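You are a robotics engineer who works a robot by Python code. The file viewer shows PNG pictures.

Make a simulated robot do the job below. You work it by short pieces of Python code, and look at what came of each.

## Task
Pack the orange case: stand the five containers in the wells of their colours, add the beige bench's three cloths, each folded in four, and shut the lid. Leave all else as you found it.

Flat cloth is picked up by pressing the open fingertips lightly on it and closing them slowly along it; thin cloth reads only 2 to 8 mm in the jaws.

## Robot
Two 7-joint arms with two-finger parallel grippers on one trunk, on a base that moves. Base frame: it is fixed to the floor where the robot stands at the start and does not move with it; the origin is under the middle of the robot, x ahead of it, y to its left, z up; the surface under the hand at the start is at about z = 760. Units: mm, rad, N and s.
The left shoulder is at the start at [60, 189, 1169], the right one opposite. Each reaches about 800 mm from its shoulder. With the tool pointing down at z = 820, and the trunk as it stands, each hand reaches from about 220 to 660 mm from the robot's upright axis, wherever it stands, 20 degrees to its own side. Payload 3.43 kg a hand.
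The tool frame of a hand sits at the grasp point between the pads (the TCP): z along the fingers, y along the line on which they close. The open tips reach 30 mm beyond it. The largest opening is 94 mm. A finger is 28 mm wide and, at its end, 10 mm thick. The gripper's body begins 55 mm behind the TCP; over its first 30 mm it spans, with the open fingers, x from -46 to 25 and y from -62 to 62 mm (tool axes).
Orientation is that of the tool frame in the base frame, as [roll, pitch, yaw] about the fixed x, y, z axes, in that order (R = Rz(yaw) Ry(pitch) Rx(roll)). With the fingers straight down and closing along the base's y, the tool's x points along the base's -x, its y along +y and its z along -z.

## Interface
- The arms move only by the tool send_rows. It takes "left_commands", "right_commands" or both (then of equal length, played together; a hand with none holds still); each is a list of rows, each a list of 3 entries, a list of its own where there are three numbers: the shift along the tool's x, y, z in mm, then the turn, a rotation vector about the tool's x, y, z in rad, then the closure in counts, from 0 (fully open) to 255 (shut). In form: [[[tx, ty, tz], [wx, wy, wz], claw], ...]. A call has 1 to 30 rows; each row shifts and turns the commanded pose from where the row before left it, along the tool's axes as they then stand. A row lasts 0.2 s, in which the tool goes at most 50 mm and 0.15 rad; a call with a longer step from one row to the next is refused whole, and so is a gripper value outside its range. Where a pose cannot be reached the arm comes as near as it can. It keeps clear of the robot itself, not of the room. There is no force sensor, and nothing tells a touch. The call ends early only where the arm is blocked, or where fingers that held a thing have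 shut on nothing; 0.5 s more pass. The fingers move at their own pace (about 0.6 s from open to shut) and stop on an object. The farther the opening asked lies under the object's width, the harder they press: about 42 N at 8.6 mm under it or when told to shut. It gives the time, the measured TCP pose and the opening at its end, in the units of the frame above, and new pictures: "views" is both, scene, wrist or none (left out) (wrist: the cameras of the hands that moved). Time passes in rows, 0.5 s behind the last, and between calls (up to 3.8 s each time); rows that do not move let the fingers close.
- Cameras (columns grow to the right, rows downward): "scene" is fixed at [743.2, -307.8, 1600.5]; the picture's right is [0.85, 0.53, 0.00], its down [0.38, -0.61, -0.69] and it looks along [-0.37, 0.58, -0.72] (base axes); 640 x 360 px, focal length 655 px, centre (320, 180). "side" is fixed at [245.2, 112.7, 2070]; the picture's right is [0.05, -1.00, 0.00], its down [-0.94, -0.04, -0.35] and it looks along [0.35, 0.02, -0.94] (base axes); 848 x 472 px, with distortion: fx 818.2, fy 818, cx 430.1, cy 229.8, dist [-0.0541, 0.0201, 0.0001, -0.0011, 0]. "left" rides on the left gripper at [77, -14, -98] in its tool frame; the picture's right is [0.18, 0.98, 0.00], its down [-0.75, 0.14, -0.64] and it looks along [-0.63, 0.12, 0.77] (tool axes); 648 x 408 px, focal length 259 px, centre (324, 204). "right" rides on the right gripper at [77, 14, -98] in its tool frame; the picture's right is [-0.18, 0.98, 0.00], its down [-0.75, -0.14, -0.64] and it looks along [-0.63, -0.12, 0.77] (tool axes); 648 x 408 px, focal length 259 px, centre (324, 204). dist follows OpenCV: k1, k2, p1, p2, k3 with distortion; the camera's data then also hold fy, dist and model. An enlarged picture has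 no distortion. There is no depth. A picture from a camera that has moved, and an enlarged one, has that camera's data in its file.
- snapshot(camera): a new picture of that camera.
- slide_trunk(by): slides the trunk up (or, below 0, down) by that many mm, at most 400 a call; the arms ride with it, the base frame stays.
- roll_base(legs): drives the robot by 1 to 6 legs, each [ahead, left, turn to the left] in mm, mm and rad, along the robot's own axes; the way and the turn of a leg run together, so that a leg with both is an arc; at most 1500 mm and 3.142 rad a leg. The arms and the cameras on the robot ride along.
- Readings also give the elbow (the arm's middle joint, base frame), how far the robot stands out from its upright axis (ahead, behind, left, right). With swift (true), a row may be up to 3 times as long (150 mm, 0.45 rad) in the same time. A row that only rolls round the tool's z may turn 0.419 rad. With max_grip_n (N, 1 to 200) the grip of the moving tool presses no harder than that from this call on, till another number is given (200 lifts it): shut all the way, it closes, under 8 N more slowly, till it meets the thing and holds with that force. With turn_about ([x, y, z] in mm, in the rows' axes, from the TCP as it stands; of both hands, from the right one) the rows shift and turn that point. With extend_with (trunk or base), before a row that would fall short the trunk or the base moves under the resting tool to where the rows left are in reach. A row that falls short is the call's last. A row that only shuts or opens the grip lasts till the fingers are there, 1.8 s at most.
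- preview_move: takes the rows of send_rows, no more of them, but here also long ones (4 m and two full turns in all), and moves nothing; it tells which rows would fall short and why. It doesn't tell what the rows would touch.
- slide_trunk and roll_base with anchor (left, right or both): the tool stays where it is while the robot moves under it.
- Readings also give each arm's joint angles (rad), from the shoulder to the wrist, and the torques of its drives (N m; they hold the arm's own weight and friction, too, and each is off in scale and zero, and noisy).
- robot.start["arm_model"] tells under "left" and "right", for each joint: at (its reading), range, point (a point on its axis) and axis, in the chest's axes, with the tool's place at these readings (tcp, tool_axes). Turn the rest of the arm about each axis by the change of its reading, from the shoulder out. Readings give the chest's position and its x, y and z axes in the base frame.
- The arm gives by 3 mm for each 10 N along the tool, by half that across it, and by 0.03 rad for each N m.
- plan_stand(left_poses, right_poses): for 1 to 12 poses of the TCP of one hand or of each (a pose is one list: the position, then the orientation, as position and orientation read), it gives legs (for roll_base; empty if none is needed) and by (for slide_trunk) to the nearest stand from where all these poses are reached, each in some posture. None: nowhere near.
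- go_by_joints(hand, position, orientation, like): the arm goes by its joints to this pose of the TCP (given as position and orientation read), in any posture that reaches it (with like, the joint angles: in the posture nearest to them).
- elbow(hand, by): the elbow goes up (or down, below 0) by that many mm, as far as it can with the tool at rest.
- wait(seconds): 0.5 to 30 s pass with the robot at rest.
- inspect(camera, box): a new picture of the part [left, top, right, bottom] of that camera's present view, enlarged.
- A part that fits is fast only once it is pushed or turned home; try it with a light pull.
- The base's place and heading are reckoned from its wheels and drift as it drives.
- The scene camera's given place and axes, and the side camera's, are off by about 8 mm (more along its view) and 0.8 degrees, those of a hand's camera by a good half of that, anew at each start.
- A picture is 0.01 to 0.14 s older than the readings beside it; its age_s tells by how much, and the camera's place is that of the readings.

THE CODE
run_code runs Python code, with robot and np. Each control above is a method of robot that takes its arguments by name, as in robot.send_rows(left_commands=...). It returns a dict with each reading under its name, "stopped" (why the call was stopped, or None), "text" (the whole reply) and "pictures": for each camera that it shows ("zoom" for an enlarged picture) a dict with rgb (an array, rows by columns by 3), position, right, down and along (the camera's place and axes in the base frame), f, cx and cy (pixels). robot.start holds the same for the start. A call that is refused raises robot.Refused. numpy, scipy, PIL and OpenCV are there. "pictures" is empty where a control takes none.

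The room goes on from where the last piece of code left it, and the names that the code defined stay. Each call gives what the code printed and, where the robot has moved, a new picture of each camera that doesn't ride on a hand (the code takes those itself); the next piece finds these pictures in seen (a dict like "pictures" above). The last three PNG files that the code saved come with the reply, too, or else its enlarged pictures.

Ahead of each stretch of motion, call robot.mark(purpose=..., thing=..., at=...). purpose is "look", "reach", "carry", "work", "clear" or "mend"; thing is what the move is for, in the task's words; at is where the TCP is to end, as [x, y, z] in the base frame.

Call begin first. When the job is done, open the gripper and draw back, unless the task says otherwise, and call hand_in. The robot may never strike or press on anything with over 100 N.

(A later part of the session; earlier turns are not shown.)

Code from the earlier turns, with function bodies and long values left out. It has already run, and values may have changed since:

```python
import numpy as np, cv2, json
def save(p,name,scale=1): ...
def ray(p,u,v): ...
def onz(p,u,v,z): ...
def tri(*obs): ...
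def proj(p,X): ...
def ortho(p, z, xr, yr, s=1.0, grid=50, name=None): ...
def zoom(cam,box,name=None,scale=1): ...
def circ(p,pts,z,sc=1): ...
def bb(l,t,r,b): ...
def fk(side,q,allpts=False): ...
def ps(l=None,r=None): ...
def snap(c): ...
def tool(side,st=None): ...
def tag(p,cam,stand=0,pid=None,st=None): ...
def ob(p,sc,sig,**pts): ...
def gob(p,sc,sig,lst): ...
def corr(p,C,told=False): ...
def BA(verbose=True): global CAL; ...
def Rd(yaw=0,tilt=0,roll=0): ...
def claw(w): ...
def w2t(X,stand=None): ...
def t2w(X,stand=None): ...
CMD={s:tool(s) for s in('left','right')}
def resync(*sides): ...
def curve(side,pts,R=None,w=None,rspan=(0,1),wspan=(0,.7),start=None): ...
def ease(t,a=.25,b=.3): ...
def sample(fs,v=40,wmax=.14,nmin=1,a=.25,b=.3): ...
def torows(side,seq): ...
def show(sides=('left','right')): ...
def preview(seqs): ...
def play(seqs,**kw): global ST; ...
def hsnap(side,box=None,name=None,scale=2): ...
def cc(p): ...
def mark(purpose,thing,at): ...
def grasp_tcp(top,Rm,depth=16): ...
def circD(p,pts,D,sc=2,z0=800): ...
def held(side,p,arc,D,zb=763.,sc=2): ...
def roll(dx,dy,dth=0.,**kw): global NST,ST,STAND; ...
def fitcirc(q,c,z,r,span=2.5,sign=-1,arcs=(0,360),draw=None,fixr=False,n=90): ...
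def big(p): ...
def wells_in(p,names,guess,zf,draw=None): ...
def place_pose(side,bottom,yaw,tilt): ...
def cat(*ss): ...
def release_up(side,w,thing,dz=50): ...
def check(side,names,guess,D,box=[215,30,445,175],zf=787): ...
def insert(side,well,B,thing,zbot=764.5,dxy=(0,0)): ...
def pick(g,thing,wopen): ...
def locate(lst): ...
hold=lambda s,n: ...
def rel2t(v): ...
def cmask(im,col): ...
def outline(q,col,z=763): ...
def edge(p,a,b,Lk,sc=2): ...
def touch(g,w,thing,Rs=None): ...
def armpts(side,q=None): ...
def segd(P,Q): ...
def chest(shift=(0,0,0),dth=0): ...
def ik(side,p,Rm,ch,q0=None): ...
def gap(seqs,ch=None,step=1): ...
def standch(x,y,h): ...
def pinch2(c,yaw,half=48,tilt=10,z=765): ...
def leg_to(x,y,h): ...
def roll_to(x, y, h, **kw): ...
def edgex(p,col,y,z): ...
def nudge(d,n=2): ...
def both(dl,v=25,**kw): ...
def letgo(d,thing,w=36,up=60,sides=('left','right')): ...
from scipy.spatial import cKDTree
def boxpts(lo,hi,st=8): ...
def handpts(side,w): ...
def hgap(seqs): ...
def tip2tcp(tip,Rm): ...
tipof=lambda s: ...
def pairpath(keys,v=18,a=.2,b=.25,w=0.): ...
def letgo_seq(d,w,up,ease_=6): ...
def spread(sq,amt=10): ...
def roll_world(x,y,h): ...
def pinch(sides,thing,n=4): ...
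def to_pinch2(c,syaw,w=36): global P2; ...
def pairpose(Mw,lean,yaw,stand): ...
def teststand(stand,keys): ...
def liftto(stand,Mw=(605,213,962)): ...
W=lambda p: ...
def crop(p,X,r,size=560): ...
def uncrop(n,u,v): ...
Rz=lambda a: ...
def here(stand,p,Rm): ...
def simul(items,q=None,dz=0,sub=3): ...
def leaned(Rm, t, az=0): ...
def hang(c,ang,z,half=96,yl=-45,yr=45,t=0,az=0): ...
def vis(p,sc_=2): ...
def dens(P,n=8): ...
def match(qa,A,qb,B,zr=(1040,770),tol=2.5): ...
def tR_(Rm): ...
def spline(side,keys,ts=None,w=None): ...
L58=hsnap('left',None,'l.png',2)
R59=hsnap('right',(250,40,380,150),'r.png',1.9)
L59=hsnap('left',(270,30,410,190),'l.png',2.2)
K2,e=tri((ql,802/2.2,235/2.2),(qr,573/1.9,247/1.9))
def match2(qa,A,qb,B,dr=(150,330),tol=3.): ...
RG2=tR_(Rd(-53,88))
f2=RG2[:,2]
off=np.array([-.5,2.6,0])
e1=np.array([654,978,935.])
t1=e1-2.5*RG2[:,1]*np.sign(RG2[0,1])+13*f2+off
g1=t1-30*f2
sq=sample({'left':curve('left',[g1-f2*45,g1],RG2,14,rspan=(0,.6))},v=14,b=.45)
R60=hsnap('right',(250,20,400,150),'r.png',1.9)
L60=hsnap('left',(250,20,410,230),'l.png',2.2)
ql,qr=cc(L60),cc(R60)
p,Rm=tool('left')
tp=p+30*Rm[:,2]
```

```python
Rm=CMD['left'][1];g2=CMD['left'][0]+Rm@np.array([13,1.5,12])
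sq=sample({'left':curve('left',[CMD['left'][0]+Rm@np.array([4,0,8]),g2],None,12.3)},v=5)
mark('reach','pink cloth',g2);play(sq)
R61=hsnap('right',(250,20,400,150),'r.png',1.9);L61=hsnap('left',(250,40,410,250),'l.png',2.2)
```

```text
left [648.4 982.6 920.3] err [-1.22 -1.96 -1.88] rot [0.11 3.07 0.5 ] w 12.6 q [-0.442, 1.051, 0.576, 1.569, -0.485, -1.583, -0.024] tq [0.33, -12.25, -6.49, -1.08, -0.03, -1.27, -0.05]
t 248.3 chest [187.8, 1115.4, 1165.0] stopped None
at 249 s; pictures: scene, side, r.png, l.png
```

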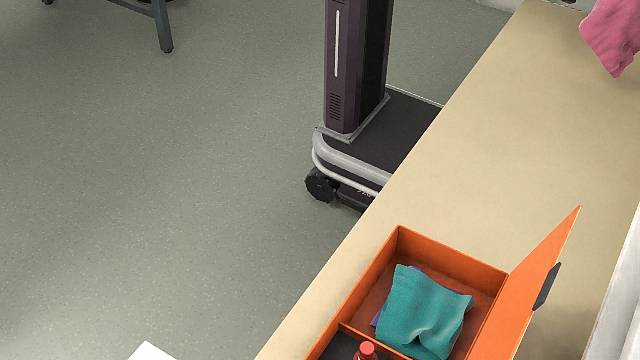

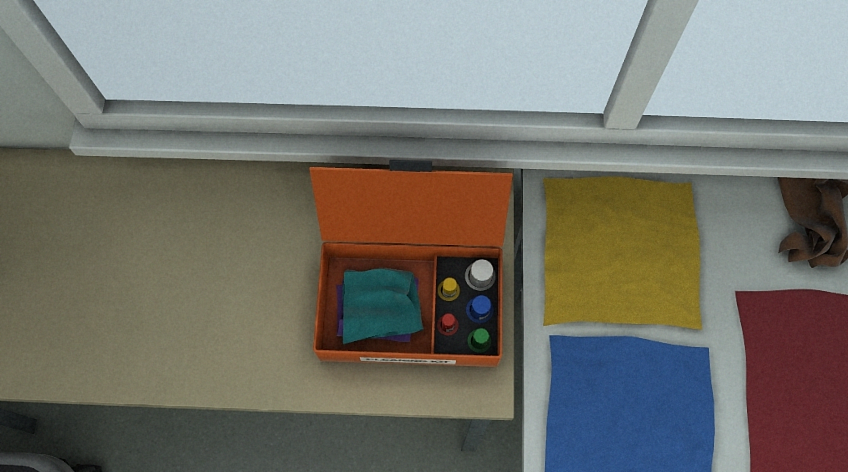

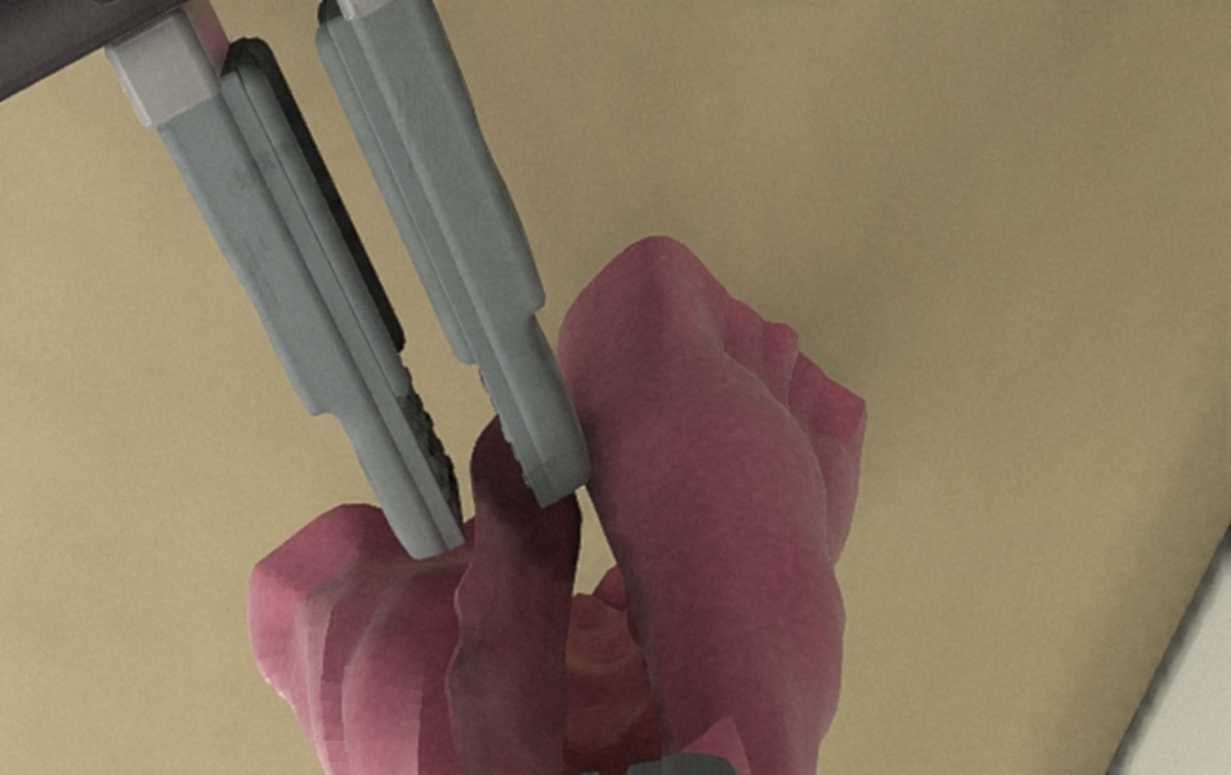

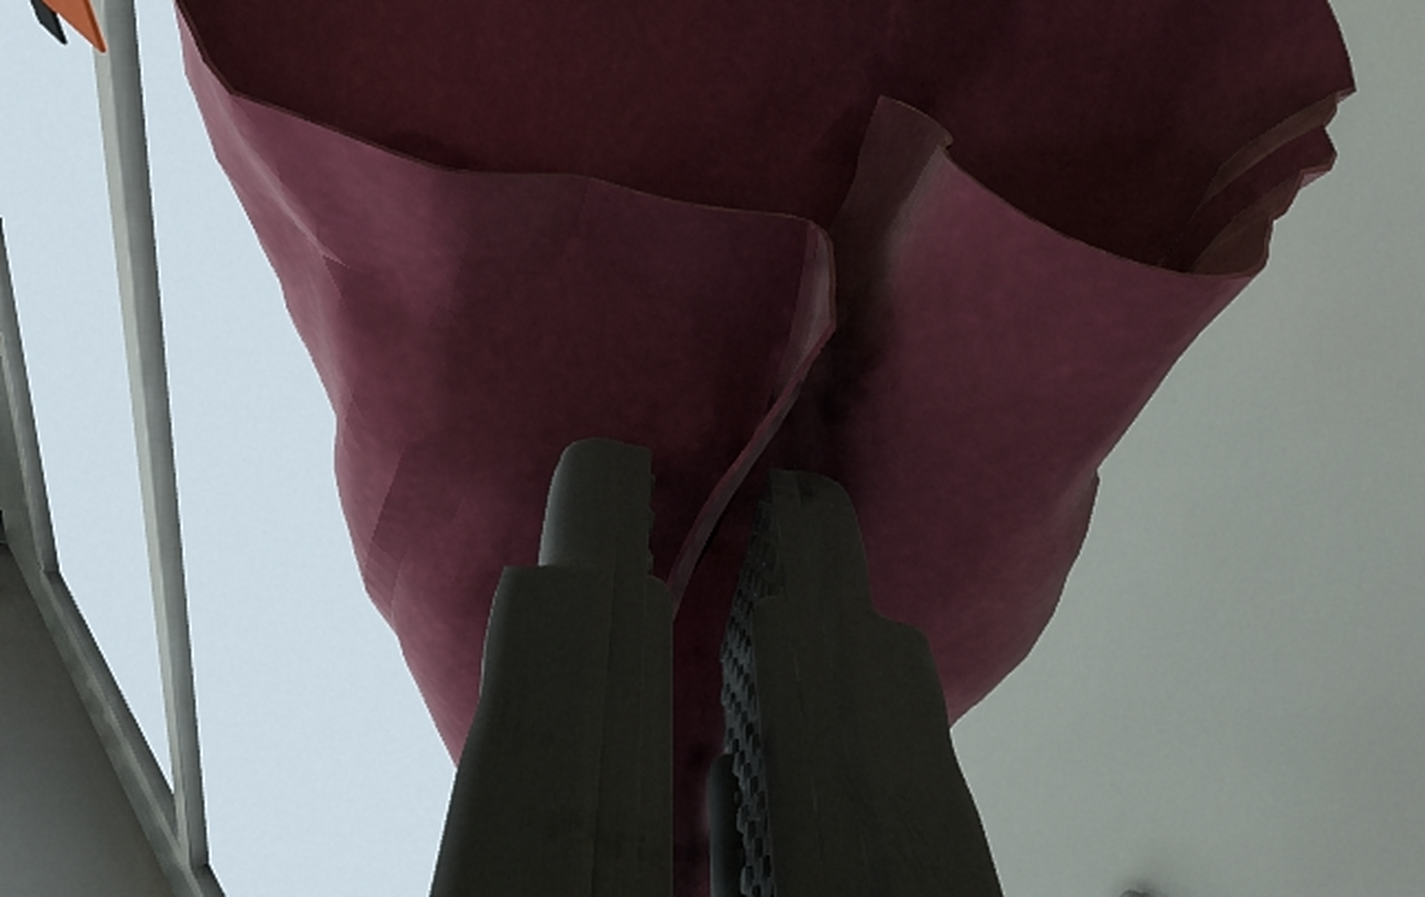

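```python
ql,qr=cc(L61),cc(R61);p,Rm=tool('left');tp=p+30*Rm[:,2]
for P in[(-14,6.3,0),(-14,-6.3,0)]: print((proj(qr,tp+Rm@np.array(P))[0]*1.9).round())
match2(ql,np.array([(833,330),(800,390),(765,445),(725,500),(697,555),(678,605)])/2.2,qr,np.array([(530,385),(498,417),(476,440),(471,470),(476,510),(470,560),(455,600),(461,635),(446,690),(455,770)])/1.9,dr=(100,200),tol=5)
```

```text
[558. 523.]
[492. 553.]
[([667.0, 969.0, 886.0], 'hand', [34.0, 8.0, -7.0], 0.0)]
[([665.0, 968.0, 892.0], 'hand', [27.0, 6.0, -8.0], 0.1)]
[([662.0, 968.0, 899.0], 'hand', [21.0, 3.0, -9.0], 0.2)]
[([660.0, 967.0, 906.0], 'hand', [14.0, 0.0, -10.0], 0.1)]
[([657.0, 967.0, 912.0], 'hand', [7.0, -2.0, -12.0], 0.1)]
[([656.0, 967.0, 919.0], 'hand', [1.0, -3.0, -13.0], 0.0)]
at 249 s; pictures: none, as the robot has not moved
```

```python
Rm=CMD['left'][1];p0=CMD['left'][0];g3=p0+Rm@np.array([4,0,6])
mark('reach','pink cloth',g3)
play({'left':[(p0+(g3-p0)*a,Rm,w) for a,w in[(.4,12.3),(.8,12.3),(1,12.3),(1,0),(1,0)]]})
R62=hsnap('right',(250,20,400,150),'r.png',1.7);L62=hsnap('left',(250,40,410,250),'l.png',2)
```

```text
left [652.2 977.7 916.1] err [-0.7  -2.   -1.88] rot [-0.07  3.3  -2.5 ] w 1.8 q [-0.45, 1.073, 0.565, 1.541, -0.478, -1.569, -0.016] tq [0.57, -12.31, -6.75, -1.25, -0.06, -1.25, -0.03]
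t 250.1 chest [187.8, 1115.4, 1165.0] stopped None
at 251 s; pictures: scene, side, r.png, l.png
```

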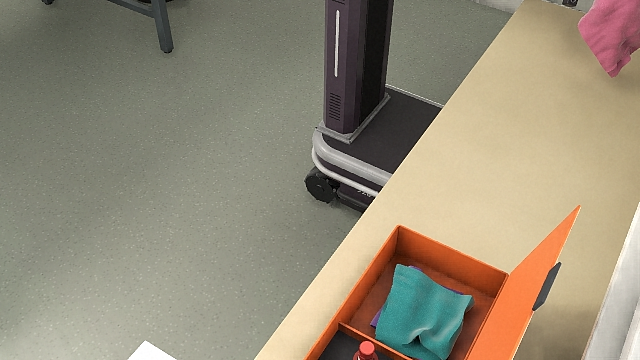

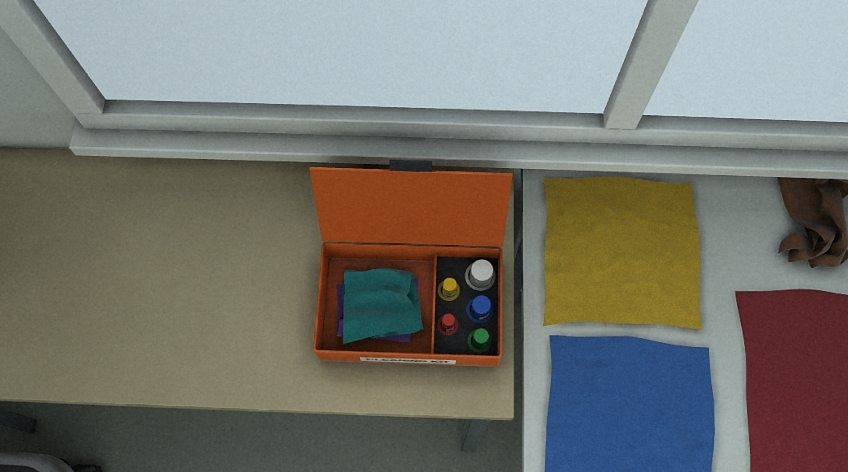

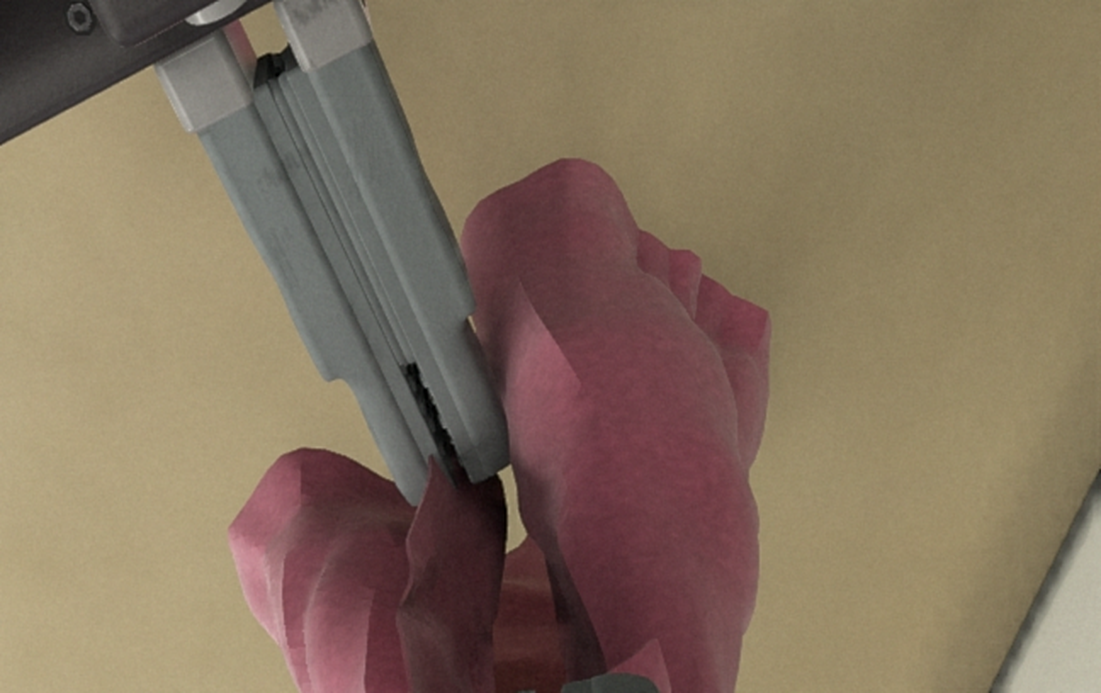

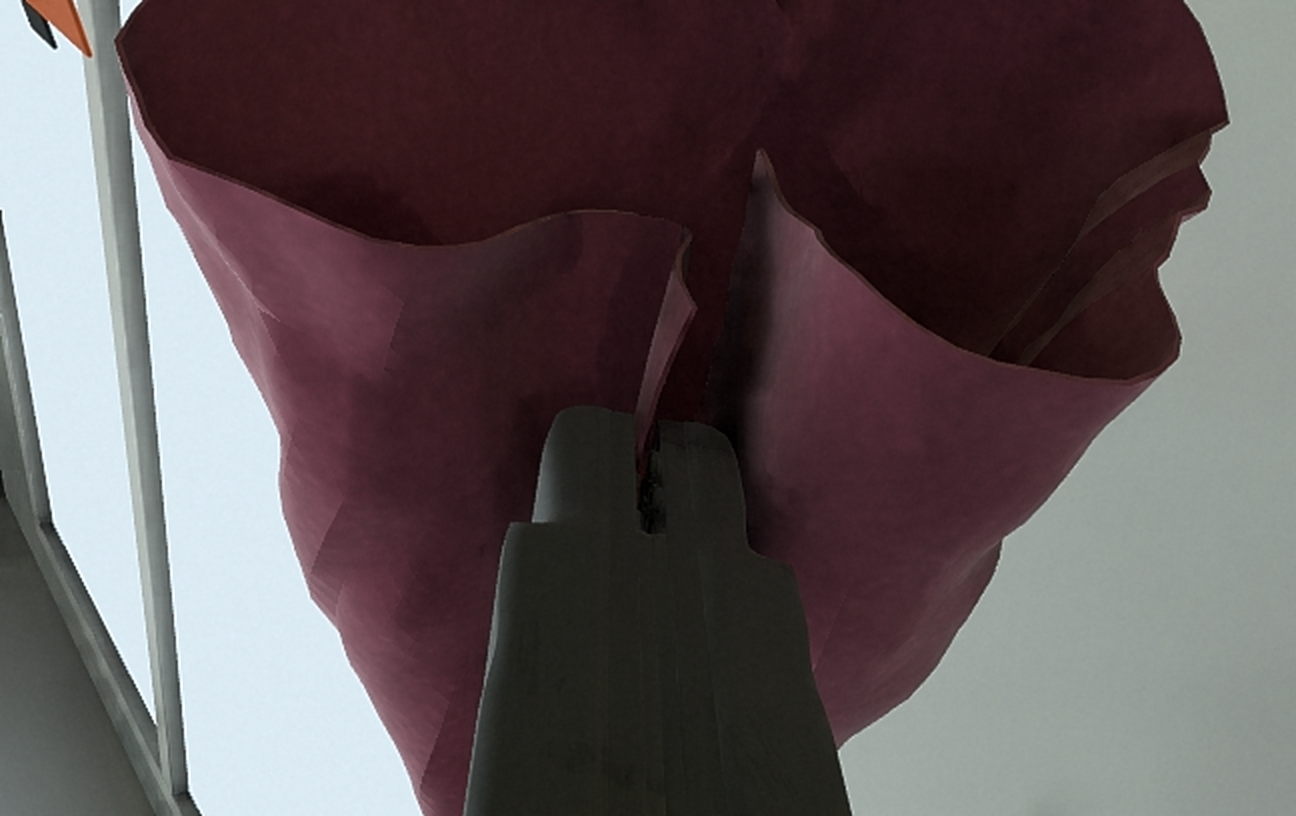

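```python
print(t2w(tipof('left')),t2w(tipof('right')))
fl=spline('left',[((590,1005,938),Rd(-48,62)),((550,1025,998),Rd(-41,28)),((538,1018,1042),Rd(-30,2))])
fr=spline('right',[((662,968,1068),leaned(Rd(-105),9,20)),((684,945,1050),leaned(Rd(-147),14,45)),((698,930,1018),leaned(Rd(-185),19,62))])
sq=sample({'left':fl,'right':fr},v=18,wmax=.12,a=.2,b=.3)
gap(sq,step=3);hgap(sq);preview(sq)
print([int(np.linalg.norm(l[0]+30*l[1][:,2]-r[0]-30*r[1][:,2])) for l,r in zip(sq['left'],sq['right'])])
```

```text
[645.54 961.82 916.93] [ 640.  985. 1070.]
arm gap 225 233 239 247 244 226 185 164 158 q [-0.7, 0.49, 0.03, 1.76, -0.01, 0.83, 0.18] [0.1, 0.47, 0.41, 1.37, 0.43, 0.81, 2.85]
hand gap 113 113 114 115 117 119 122 126 129 132 131 124 116 110 104 100 99 98 98 99 99 97 96 95
case gap 655 654 652 650 647 642 637 632 627 623 615 606 598 592 586 581 577 574 571 567 562 558 556 555
24 rows: left hand would fall short: row 16, 17, 18, 19, 20, 21, 22 (row 16: the arm can't take that pose from this posture; short by 8.0 mm and 0.07 rad; another posture of the arm reaches the last pose; with extend_with the robot looks for a place from which the rows are in reach)
[154, 153, 152, 150, 150, 150, 151, 152, 154, 155, 156, 157, 160, 162, 165, 168, 171, 174, 177, 180, 181, 183, 183, 184]
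at 252 s; pictures: scene, side
```

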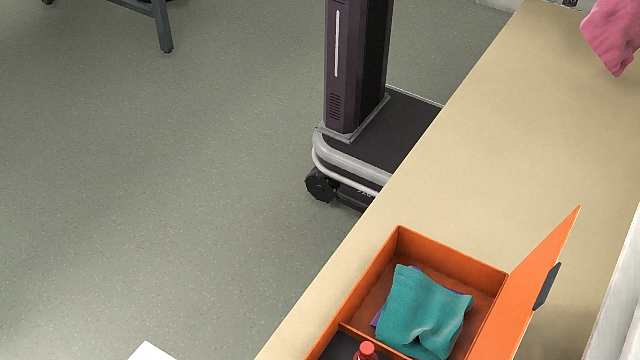

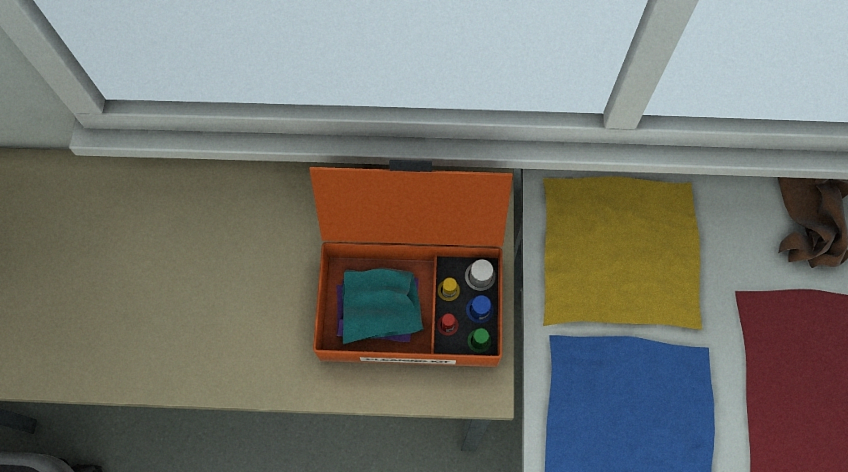

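```python
def qs(side,seq,step=1):
    q=None;ch=chest();out=[]
    for p,Rm,w in seq[::step]:
        q,er,_=ik(side,p,Rm,ch,q);out.append(q)
    return np.array(out)
print(qs('left',sq['left'])[8:20])
for da in(-24,-16,-8,8,16):
    fl=spline('left',[((590,1005,938),leaned(Rd(-48,62),da*.15,50)),((550,1025,998),leaned(Rd(-41,28),da*.5,50)),((538,1018,1042),leaned(Rd(-30,2),da*.2,50))])
    s3=sample({'left':fl,'right':fr},v=18,wmax=.12,a=.2,b=.3);print(da,end=' ');preview(s3)
```

```text
[[-0.51  0.58  0.52  2.08 -0.31 -1.05 -0.01]
 [-0.54  0.51  0.47  2.13 -0.28 -0.89  0.01]
 [-0.56  0.44  0.42  2.17 -0.26 -0.72  0.04]
 [-0.59  0.39  0.36  2.19 -0.25 -0.53  0.07]
 [-0.61  0.35  0.3   2.19 -0.26 -0.34  0.13]
 [-0.63  0.35  0.21  2.18 -0.34 -0.16  0.25]
 [-0.65  0.54 -0.2   2.34 -1.56 -0.03  1.5 ]
 [-0.64  0.54 -0.22  2.29 -2.86 -0.14  2.83]
 [-0.63  0.54 -0.22  2.24 -2.86 -0.26  2.85]
 [-0.62  0.54 -0.22  2.19 -2.86 -0.37  2.87]
 [-0.61  0.55 -0.22  2.14 -2.86 -0.46  2.9 ]
 [-0.61  0.56 -0.22  2.1  -2.86 -0.54  2.93]]
-24 24 rows: left hand would fall short: row 20, 21 (row 20: joint 5 at its end (1 is at the shoulder); short by 6.0 mm and 0.052 rad; another posture of the arm reaches the last pose; with extend_with the robot looks for a place from which the rows are in reach)
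-16 24 rows: left hand would fall short: row 19, 20, 21 (row 19: joint 5 at its end (1 is at the shoulder); short by 6.0 mm and 0.052 rad; another posture of the arm reaches the last pose; with extend_with the robot looks for a place from which the rows are in reach)
-8 24 rows: left hand would fall short: row 18, 19, 20, 21 (row 18: joint 5 at its end (1 is at the shoulder); short by 10.0 mm and 0.07 rad; another posture of the arm reaches the last pose; with extend_with the robot looks for a place from which the rows are in reach)
8 24 rows: every row is in reach
16 24 rows: left hand would fall short: row 20, 22 (row 20: joint 3, 5 at its end (1 is at the shoulder); short by 7.0 mm and 0.07 rad; another posture of the arm reaches the last pose; with extend_with the robot looks for a place from which the rows are in reach)
at 252 s; pictures: scene, side
```

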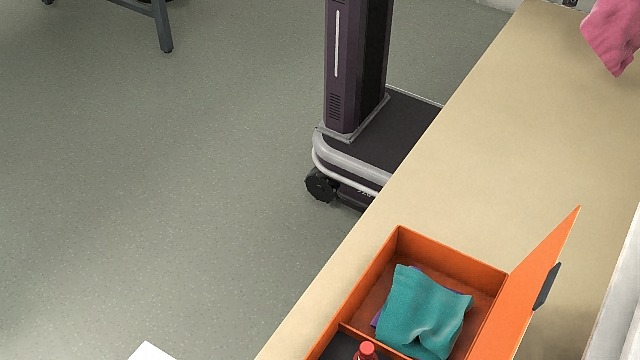

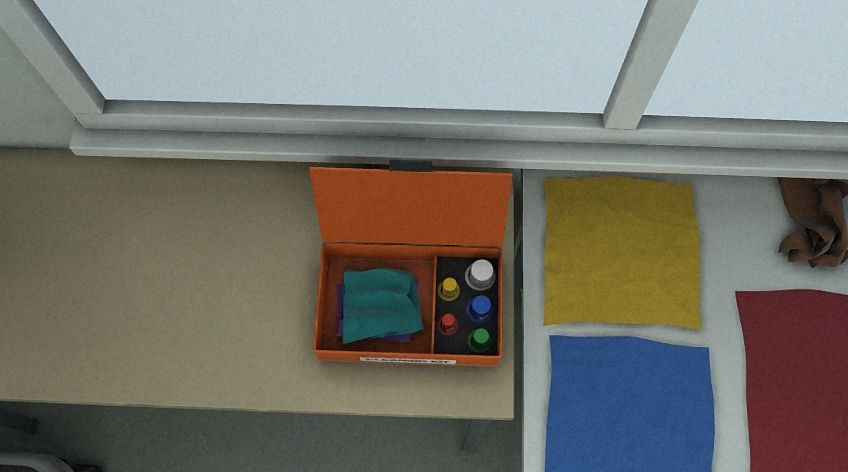

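```python
def mkl(da): return spline('left',[((590,1005,938),leaned(Rd(-48,62),da*.15,50)),((550,1025,998),leaned(Rd(-41,28),da*.5,50)),((538,1018,1042),leaned(Rd(-30,2),da*.2,50))])
for da in(2,4,6,10,12,14):
    s3=sample({'left':mkl(da),'right':fr},v=18,wmax=.12,a=.2,b=.3)
    t_=robot.preview_move(**{s+'_commands':torows(s,l) for s,l in s3.items()})['text'];print(da,t_[:60],qs('left',s3['left'])[12:17,4:6].round(2).tolist())
```

```text
2 every row is in reach [[-0.2, -0.33], [-0.22, -0.15], [0.12, 0.05], [-0.06, 0.2], [-0.06, 0.34]]
4 every row is in reach [[-0.15, -0.33], [-0.08, -0.14], [-0.25, 0.06], [-0.15, 0.21], [-0.12, 0.35]]
6 every row is in reach [[-0.09, -0.33], [0.06, -0.15], [1.5, -0.04], [2.83, -0.17], [2.86, -0.3]]
10 left hand would fall short: row 15, 19, 20, 21 (row 15: the  [[0.03, -0.33], [0.31, -0.16], [1.54, -0.08], [2.62, -0.18], [2.84, -0.32]]
12 left hand would fall short: row 15, 19, 20, 22 (row 15: the  [[0.09, -0.34], [0.42, -0.18], [1.54, -0.1], [2.53, -0.19], [2.79, -0.33]]
14 left hand would fall short: row 19, 21, 24 (row 19: joint 5  [[0.15, -0.34], [0.51, -0.19], [1.54, -0.12], [2.45, -0.21], [2.74, -0.33]]
at 252 s; pictures: scene, side
```

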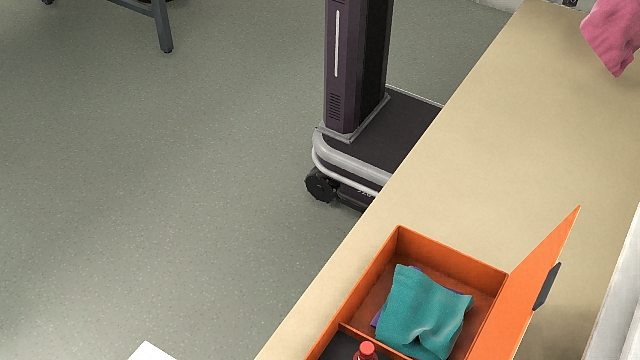

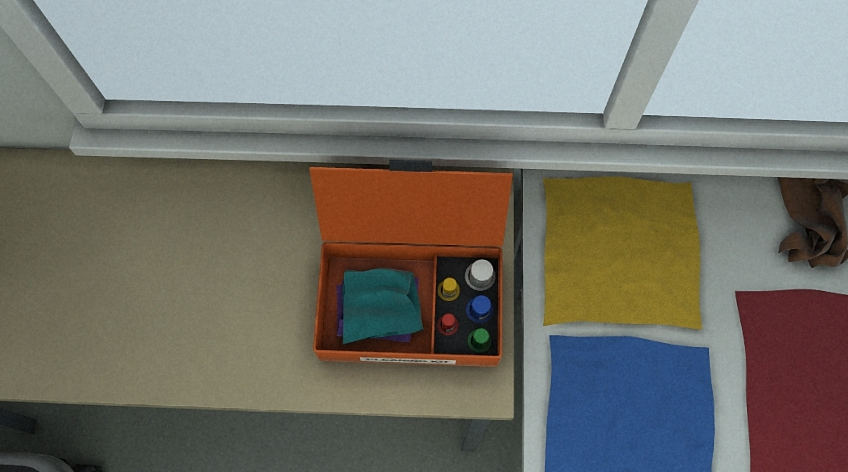

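```python
sq=sample({'left':mkl(4.5),'right':fr},v=18,wmax=.12,a=.2,b=.3);preview(sq)
mark('work','pink cloth',sq['left'][-1][0]);play(sq)
R63=hsnap('right',None,'r.png',1.7);L63=hsnap('left',None,'l.png',1.7)
S63=tag(zoom('scene',(500,0,640,90),'s.png',1.6),'scene')
```

```text
24 rows: every row is in reach
left [ 563.  1014.  1070.3] err [-1.02 -2.82 -1.68] rot [-0.11 -0.37 -2.81] w 1.8 q [-0.714, 0.325, 0.36, 1.553, -0.03, 0.866, 0.204] tq [0.37, -10.22, -8.45, -3.36, -0.03, 0.01, -0.01]
right [ 715.8  909.2 1045.9] err [ 0.46 -2.74 -0.47] rot [ 2.71 -5.95 -0.89] w 1.5 q [0.112, 0.463, 0.412, 1.372, 0.435, 0.81, 2.831] tq [-0.04, -18.96, -11.01, -3.87, 0.3, -0.11, 0.04]
t 258.0 chest [187.7, 1114.9, 1164.7] stopped None
at 258 s; pictures: scene, side, r.png, l.png, s.png
```

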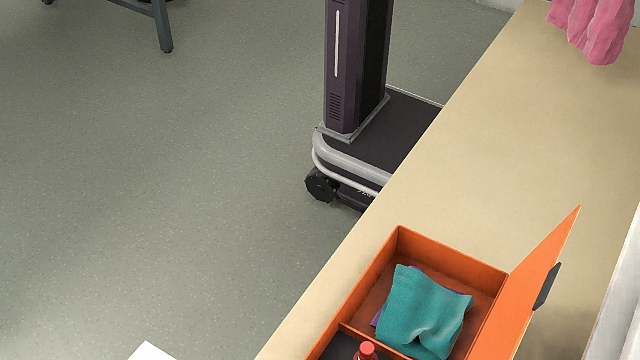

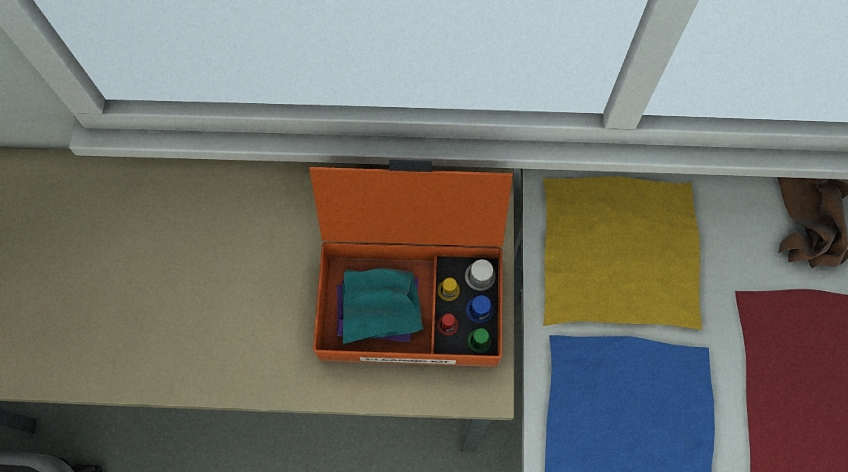

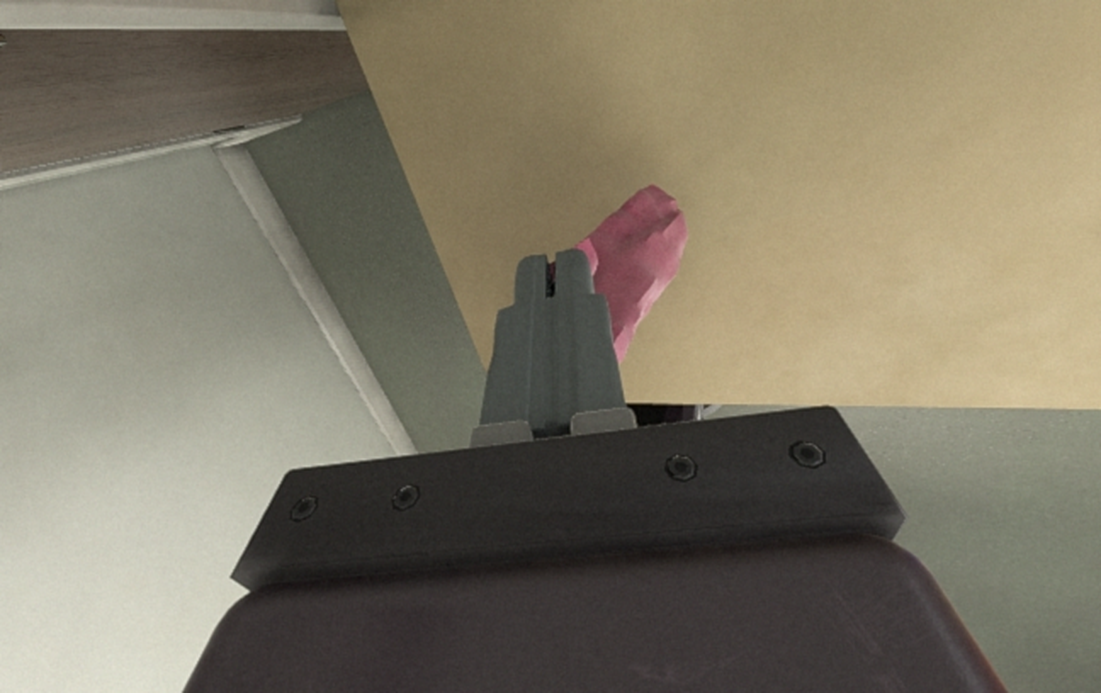

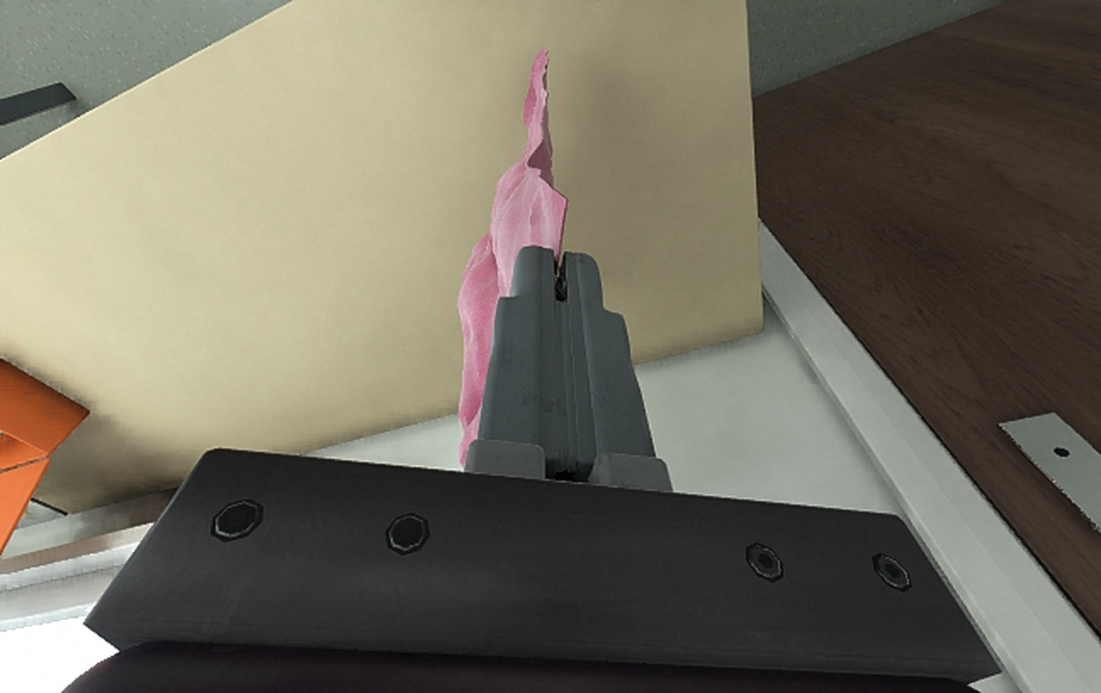

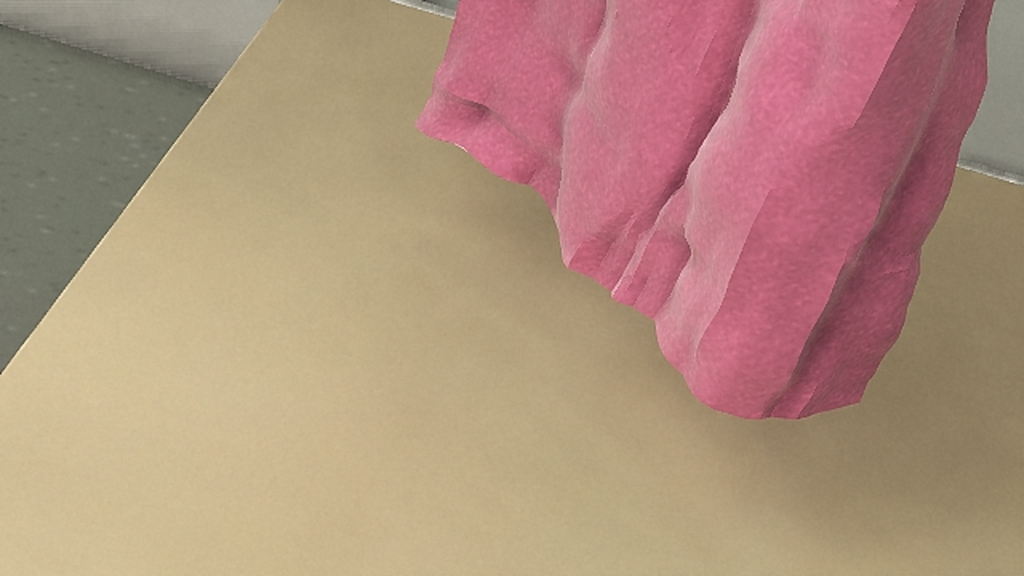

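```python
R64=hsnap('right',(290,90,430,240),'r.png',1.9);L64=hsnap('left',(250,15,370,200),'l.png',2)
print('k3',tri((W(S63),417/1.6,125/1.6),(W(L63),544/1.7,48/1.7)))
print('curl',tri((W(S63),862/1.6,402/1.6),(W(R63),655/1.7,185/1.7)))
for uv in[(417,125),(460,146),(530,186),(568,266),(613,298),(657,322),(705,405),(765,418),(805,418),(862,402)]:
    print(uv,onz(W(S63),uv[0]/1.6,uv[1]/1.6,808).round())
print(t2w(tipof('left')),t2w(tipof('right')))
```

```text
k3 (array([ 508.49, 1024.33,  798.18]), [0.3, 0.3])
curl (array([681.8 , 923.97, 812.43]), [0.5, 0.5])
(417, 125) [ 511. 1008.  808.]
(460, 146) [ 528. 1003.  808.]
(530, 186) [555. 993. 808.]
(568, 266) [580. 954. 808.]
(613, 298) [598. 944. 808.]
(657, 322) [614. 938. 808.]
(705, 405) [640. 902. 808.]
(765, 418) [658. 906. 808.]
(805, 418) [669. 912. 808.]
(862, 402) [682. 931. 808.]
[ 538. 1018. 1042.] [ 698.  930. 1018.]
at 258 s; pictures: r.png, l.png
```

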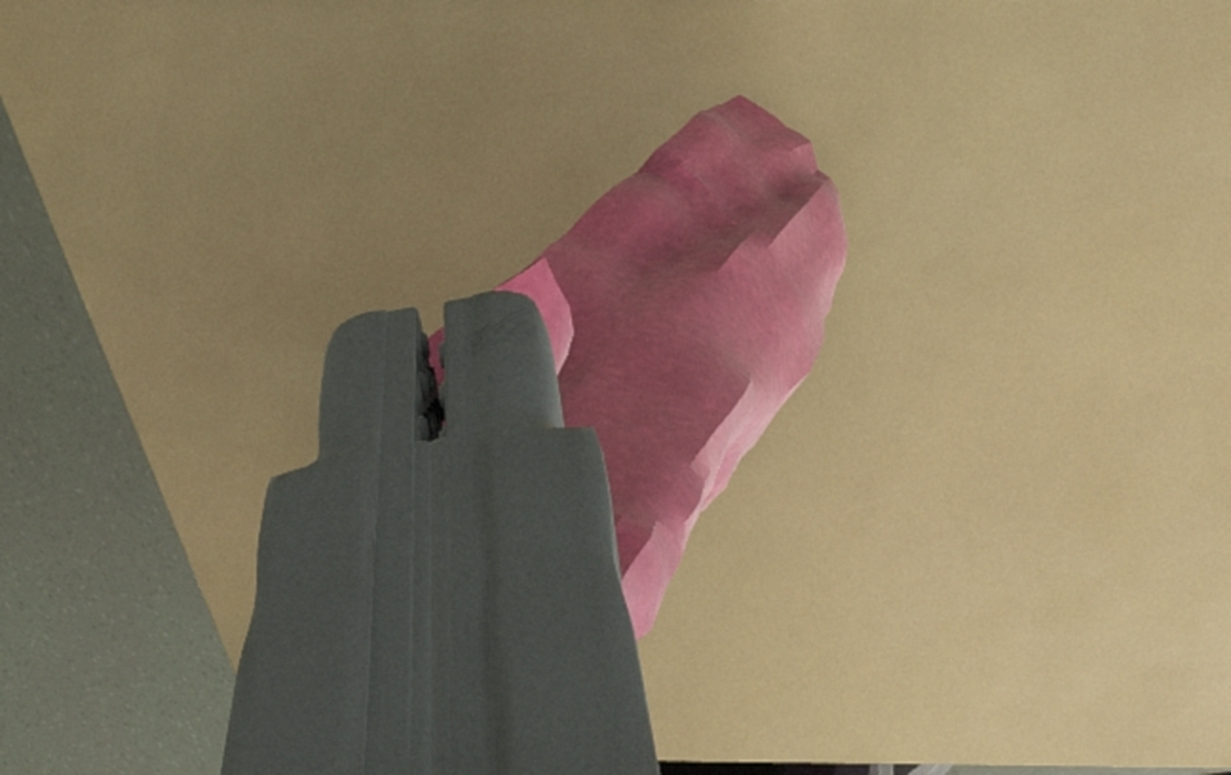

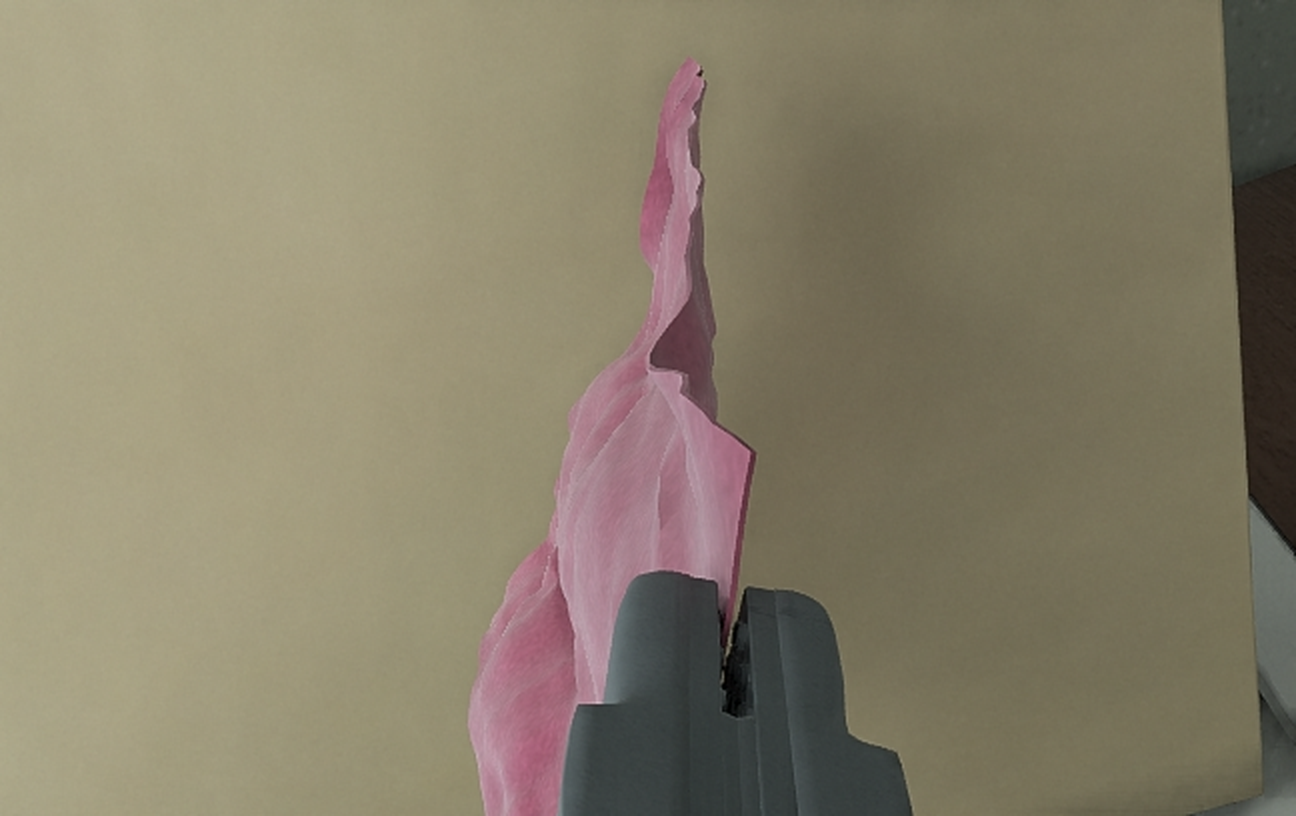

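```python
phi=62;e_=np.array([np.cos(np.radians(phi)),np.sin(np.radians(phi)),0]);n_=np.array([-e_[1],e_[0],0]);M_=np.array([617,974,0.])
def LP(s,z,half=98): return M_+e_*s+n_*half+(0,0,z)
def RP(s,z,half=98): return M_+e_*s-n_*half+(0,0,z)
def keysS(K):
    return ([(LP(s,z),leaned(Rd(phi-90),tl,phi)) for s,z,tl,yr,lr,az in K],[(RP(s,z-36),leaned(Rd(yr),lr,az)) for s,z,tl,yr,lr,az in K])
K=[(55,1040,3,-182,20,60),(98,1022,4,-179,20,62),(85,995,2,-181,19,66),(35,955,-2,-186,16,75),(-25,905,-4,-192,13,85),(-82,862,-4,-197,12,95)]
kl,kr=keysS(K);ts=[0,.17,.33,.45,.62,.81,1]
sq=sample({'left':spline('left',kl,ts),'right':spline('right',kr,ts)},v=20,wmax=.1,a=.15,b=.2)
gap(sq,step=2);hgap(sq);preview(sq);print(qs('left',sq['left'],3)[:,4:].round(2).tolist());print(qs('right',sq['right'],3)[:,4:].round(2).tolist())
print('camera x max',max(int(max(t2w(x)[0] for x in (p+handpts('right',0)@Rm.T)[::9])) for p,Rm,w in sq['right']))
```

```text
arm gap 156 157 157 159 163 168 173 176 178 179 172 166 163 q [-0.85, 0.7, 0.5, 1.41, 0.13, 0.51, 0.24] [0.22, 0.9, 0.47, 1.19, 0.32, 0.67, 2.96]
hand gap 96 98 100 102 104 105 105 105 106 107 108 109 109 110 111 111 111 112 112 113 113 114 114 115 115
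case gap 558 564 573 582 591 601 611 618 616 610 602 592 580 567 554 542 530 517 505 493 482 472 465 460 458
25 rows: every row is in reach
[[-0.03, 0.87, 0.19], [-0.05, 0.89, 0.16], [-0.09, 0.87, 0.1], [-0.07, 0.79, 0.07], [0.01, 0.71, 0.05], [0.09, 0.63, 0.07], [0.13, 0.56, 0.12], [0.14, 0.52, 0.2], [0.13, 0.51, 0.24]]
[[0.43, 0.81, 2.85], [0.43, 0.8, 2.88], [0.42, 0.8, 2.92], [0.42, 0.79, 2.93], [0.41, 0.78, 2.94], [0.38, 0.76, 2.95], [0.35, 0.71, 2.97], [0.33, 0.68, 2.96], [0.32, 0.67, 2.96]]
camera x max 832
at 258 s; pictures: scene, side
```

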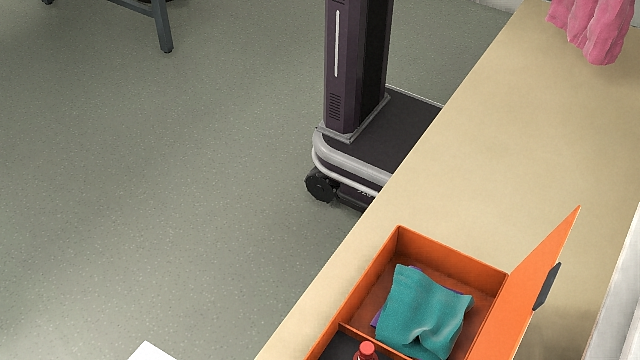

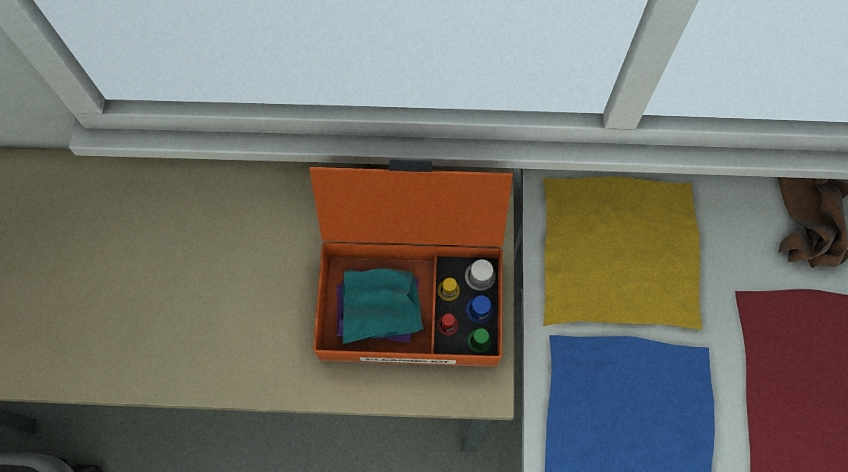

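```python
o,d=ray(W(L58),855/2,510/2);print('switch',o+d*(862-o[0])/d[0])
kl,kr=keysS(K[:2])
sq=sample({'left':spline('left',kl),'right':spline('right',kr)},v=18,wmax=.1,a=.3,b=.4);preview(sq)
Pw=np.array([t2w(x) for x in sq['right'][-1][0]+handpts('right',0)@sq['right'][-1][1].T]);i=Pw[:,0].argmax();print('nearest to the wall',Pw[i])
mark('work','pink cloth',sq['left'][-1][0]);play(sq)
R65=hsnap('right',None,'r.png',1.7);L65=hsnap('left',None,'l.png',1.7)
S65=tag(zoom('scene',(500,0,640,90),'s.png',1.6),'scene')
```

```text
switch [ 862.   1024.88 1128.19]
9 rows: every row is in reach
nearest to the wall [ 832.08  949.78 1107.  ]
left [ 607.9 1098.3 1050.4] err [ 0.67 -2.9  -1.53] rot [-4.82 -7.6   0.71] w 1.8 q [-0.511, 0.319, 0.394, 1.597, -0.096, 0.822, 0.086] tq [0.62, -9.42, -6.87, -1.6, -0.07, 1.91, 0.02]
right [ 770.   993.3 1014.3] err [-1.    0.09  0.11] rot [ 6.92  9.16 -5.87] w 1.5 q [-0.066, 0.698, 0.34, 1.155, 0.421, 0.808, 2.93] tq [2.79, -21.38, -12.98, -5.74, -0.24, -1.47, -0.11]
t 260.3 chest [187.9, 1115.4, 1164.8] stopped None
at 261 s; pictures: scene, side, r.png, l.png, s.png
```

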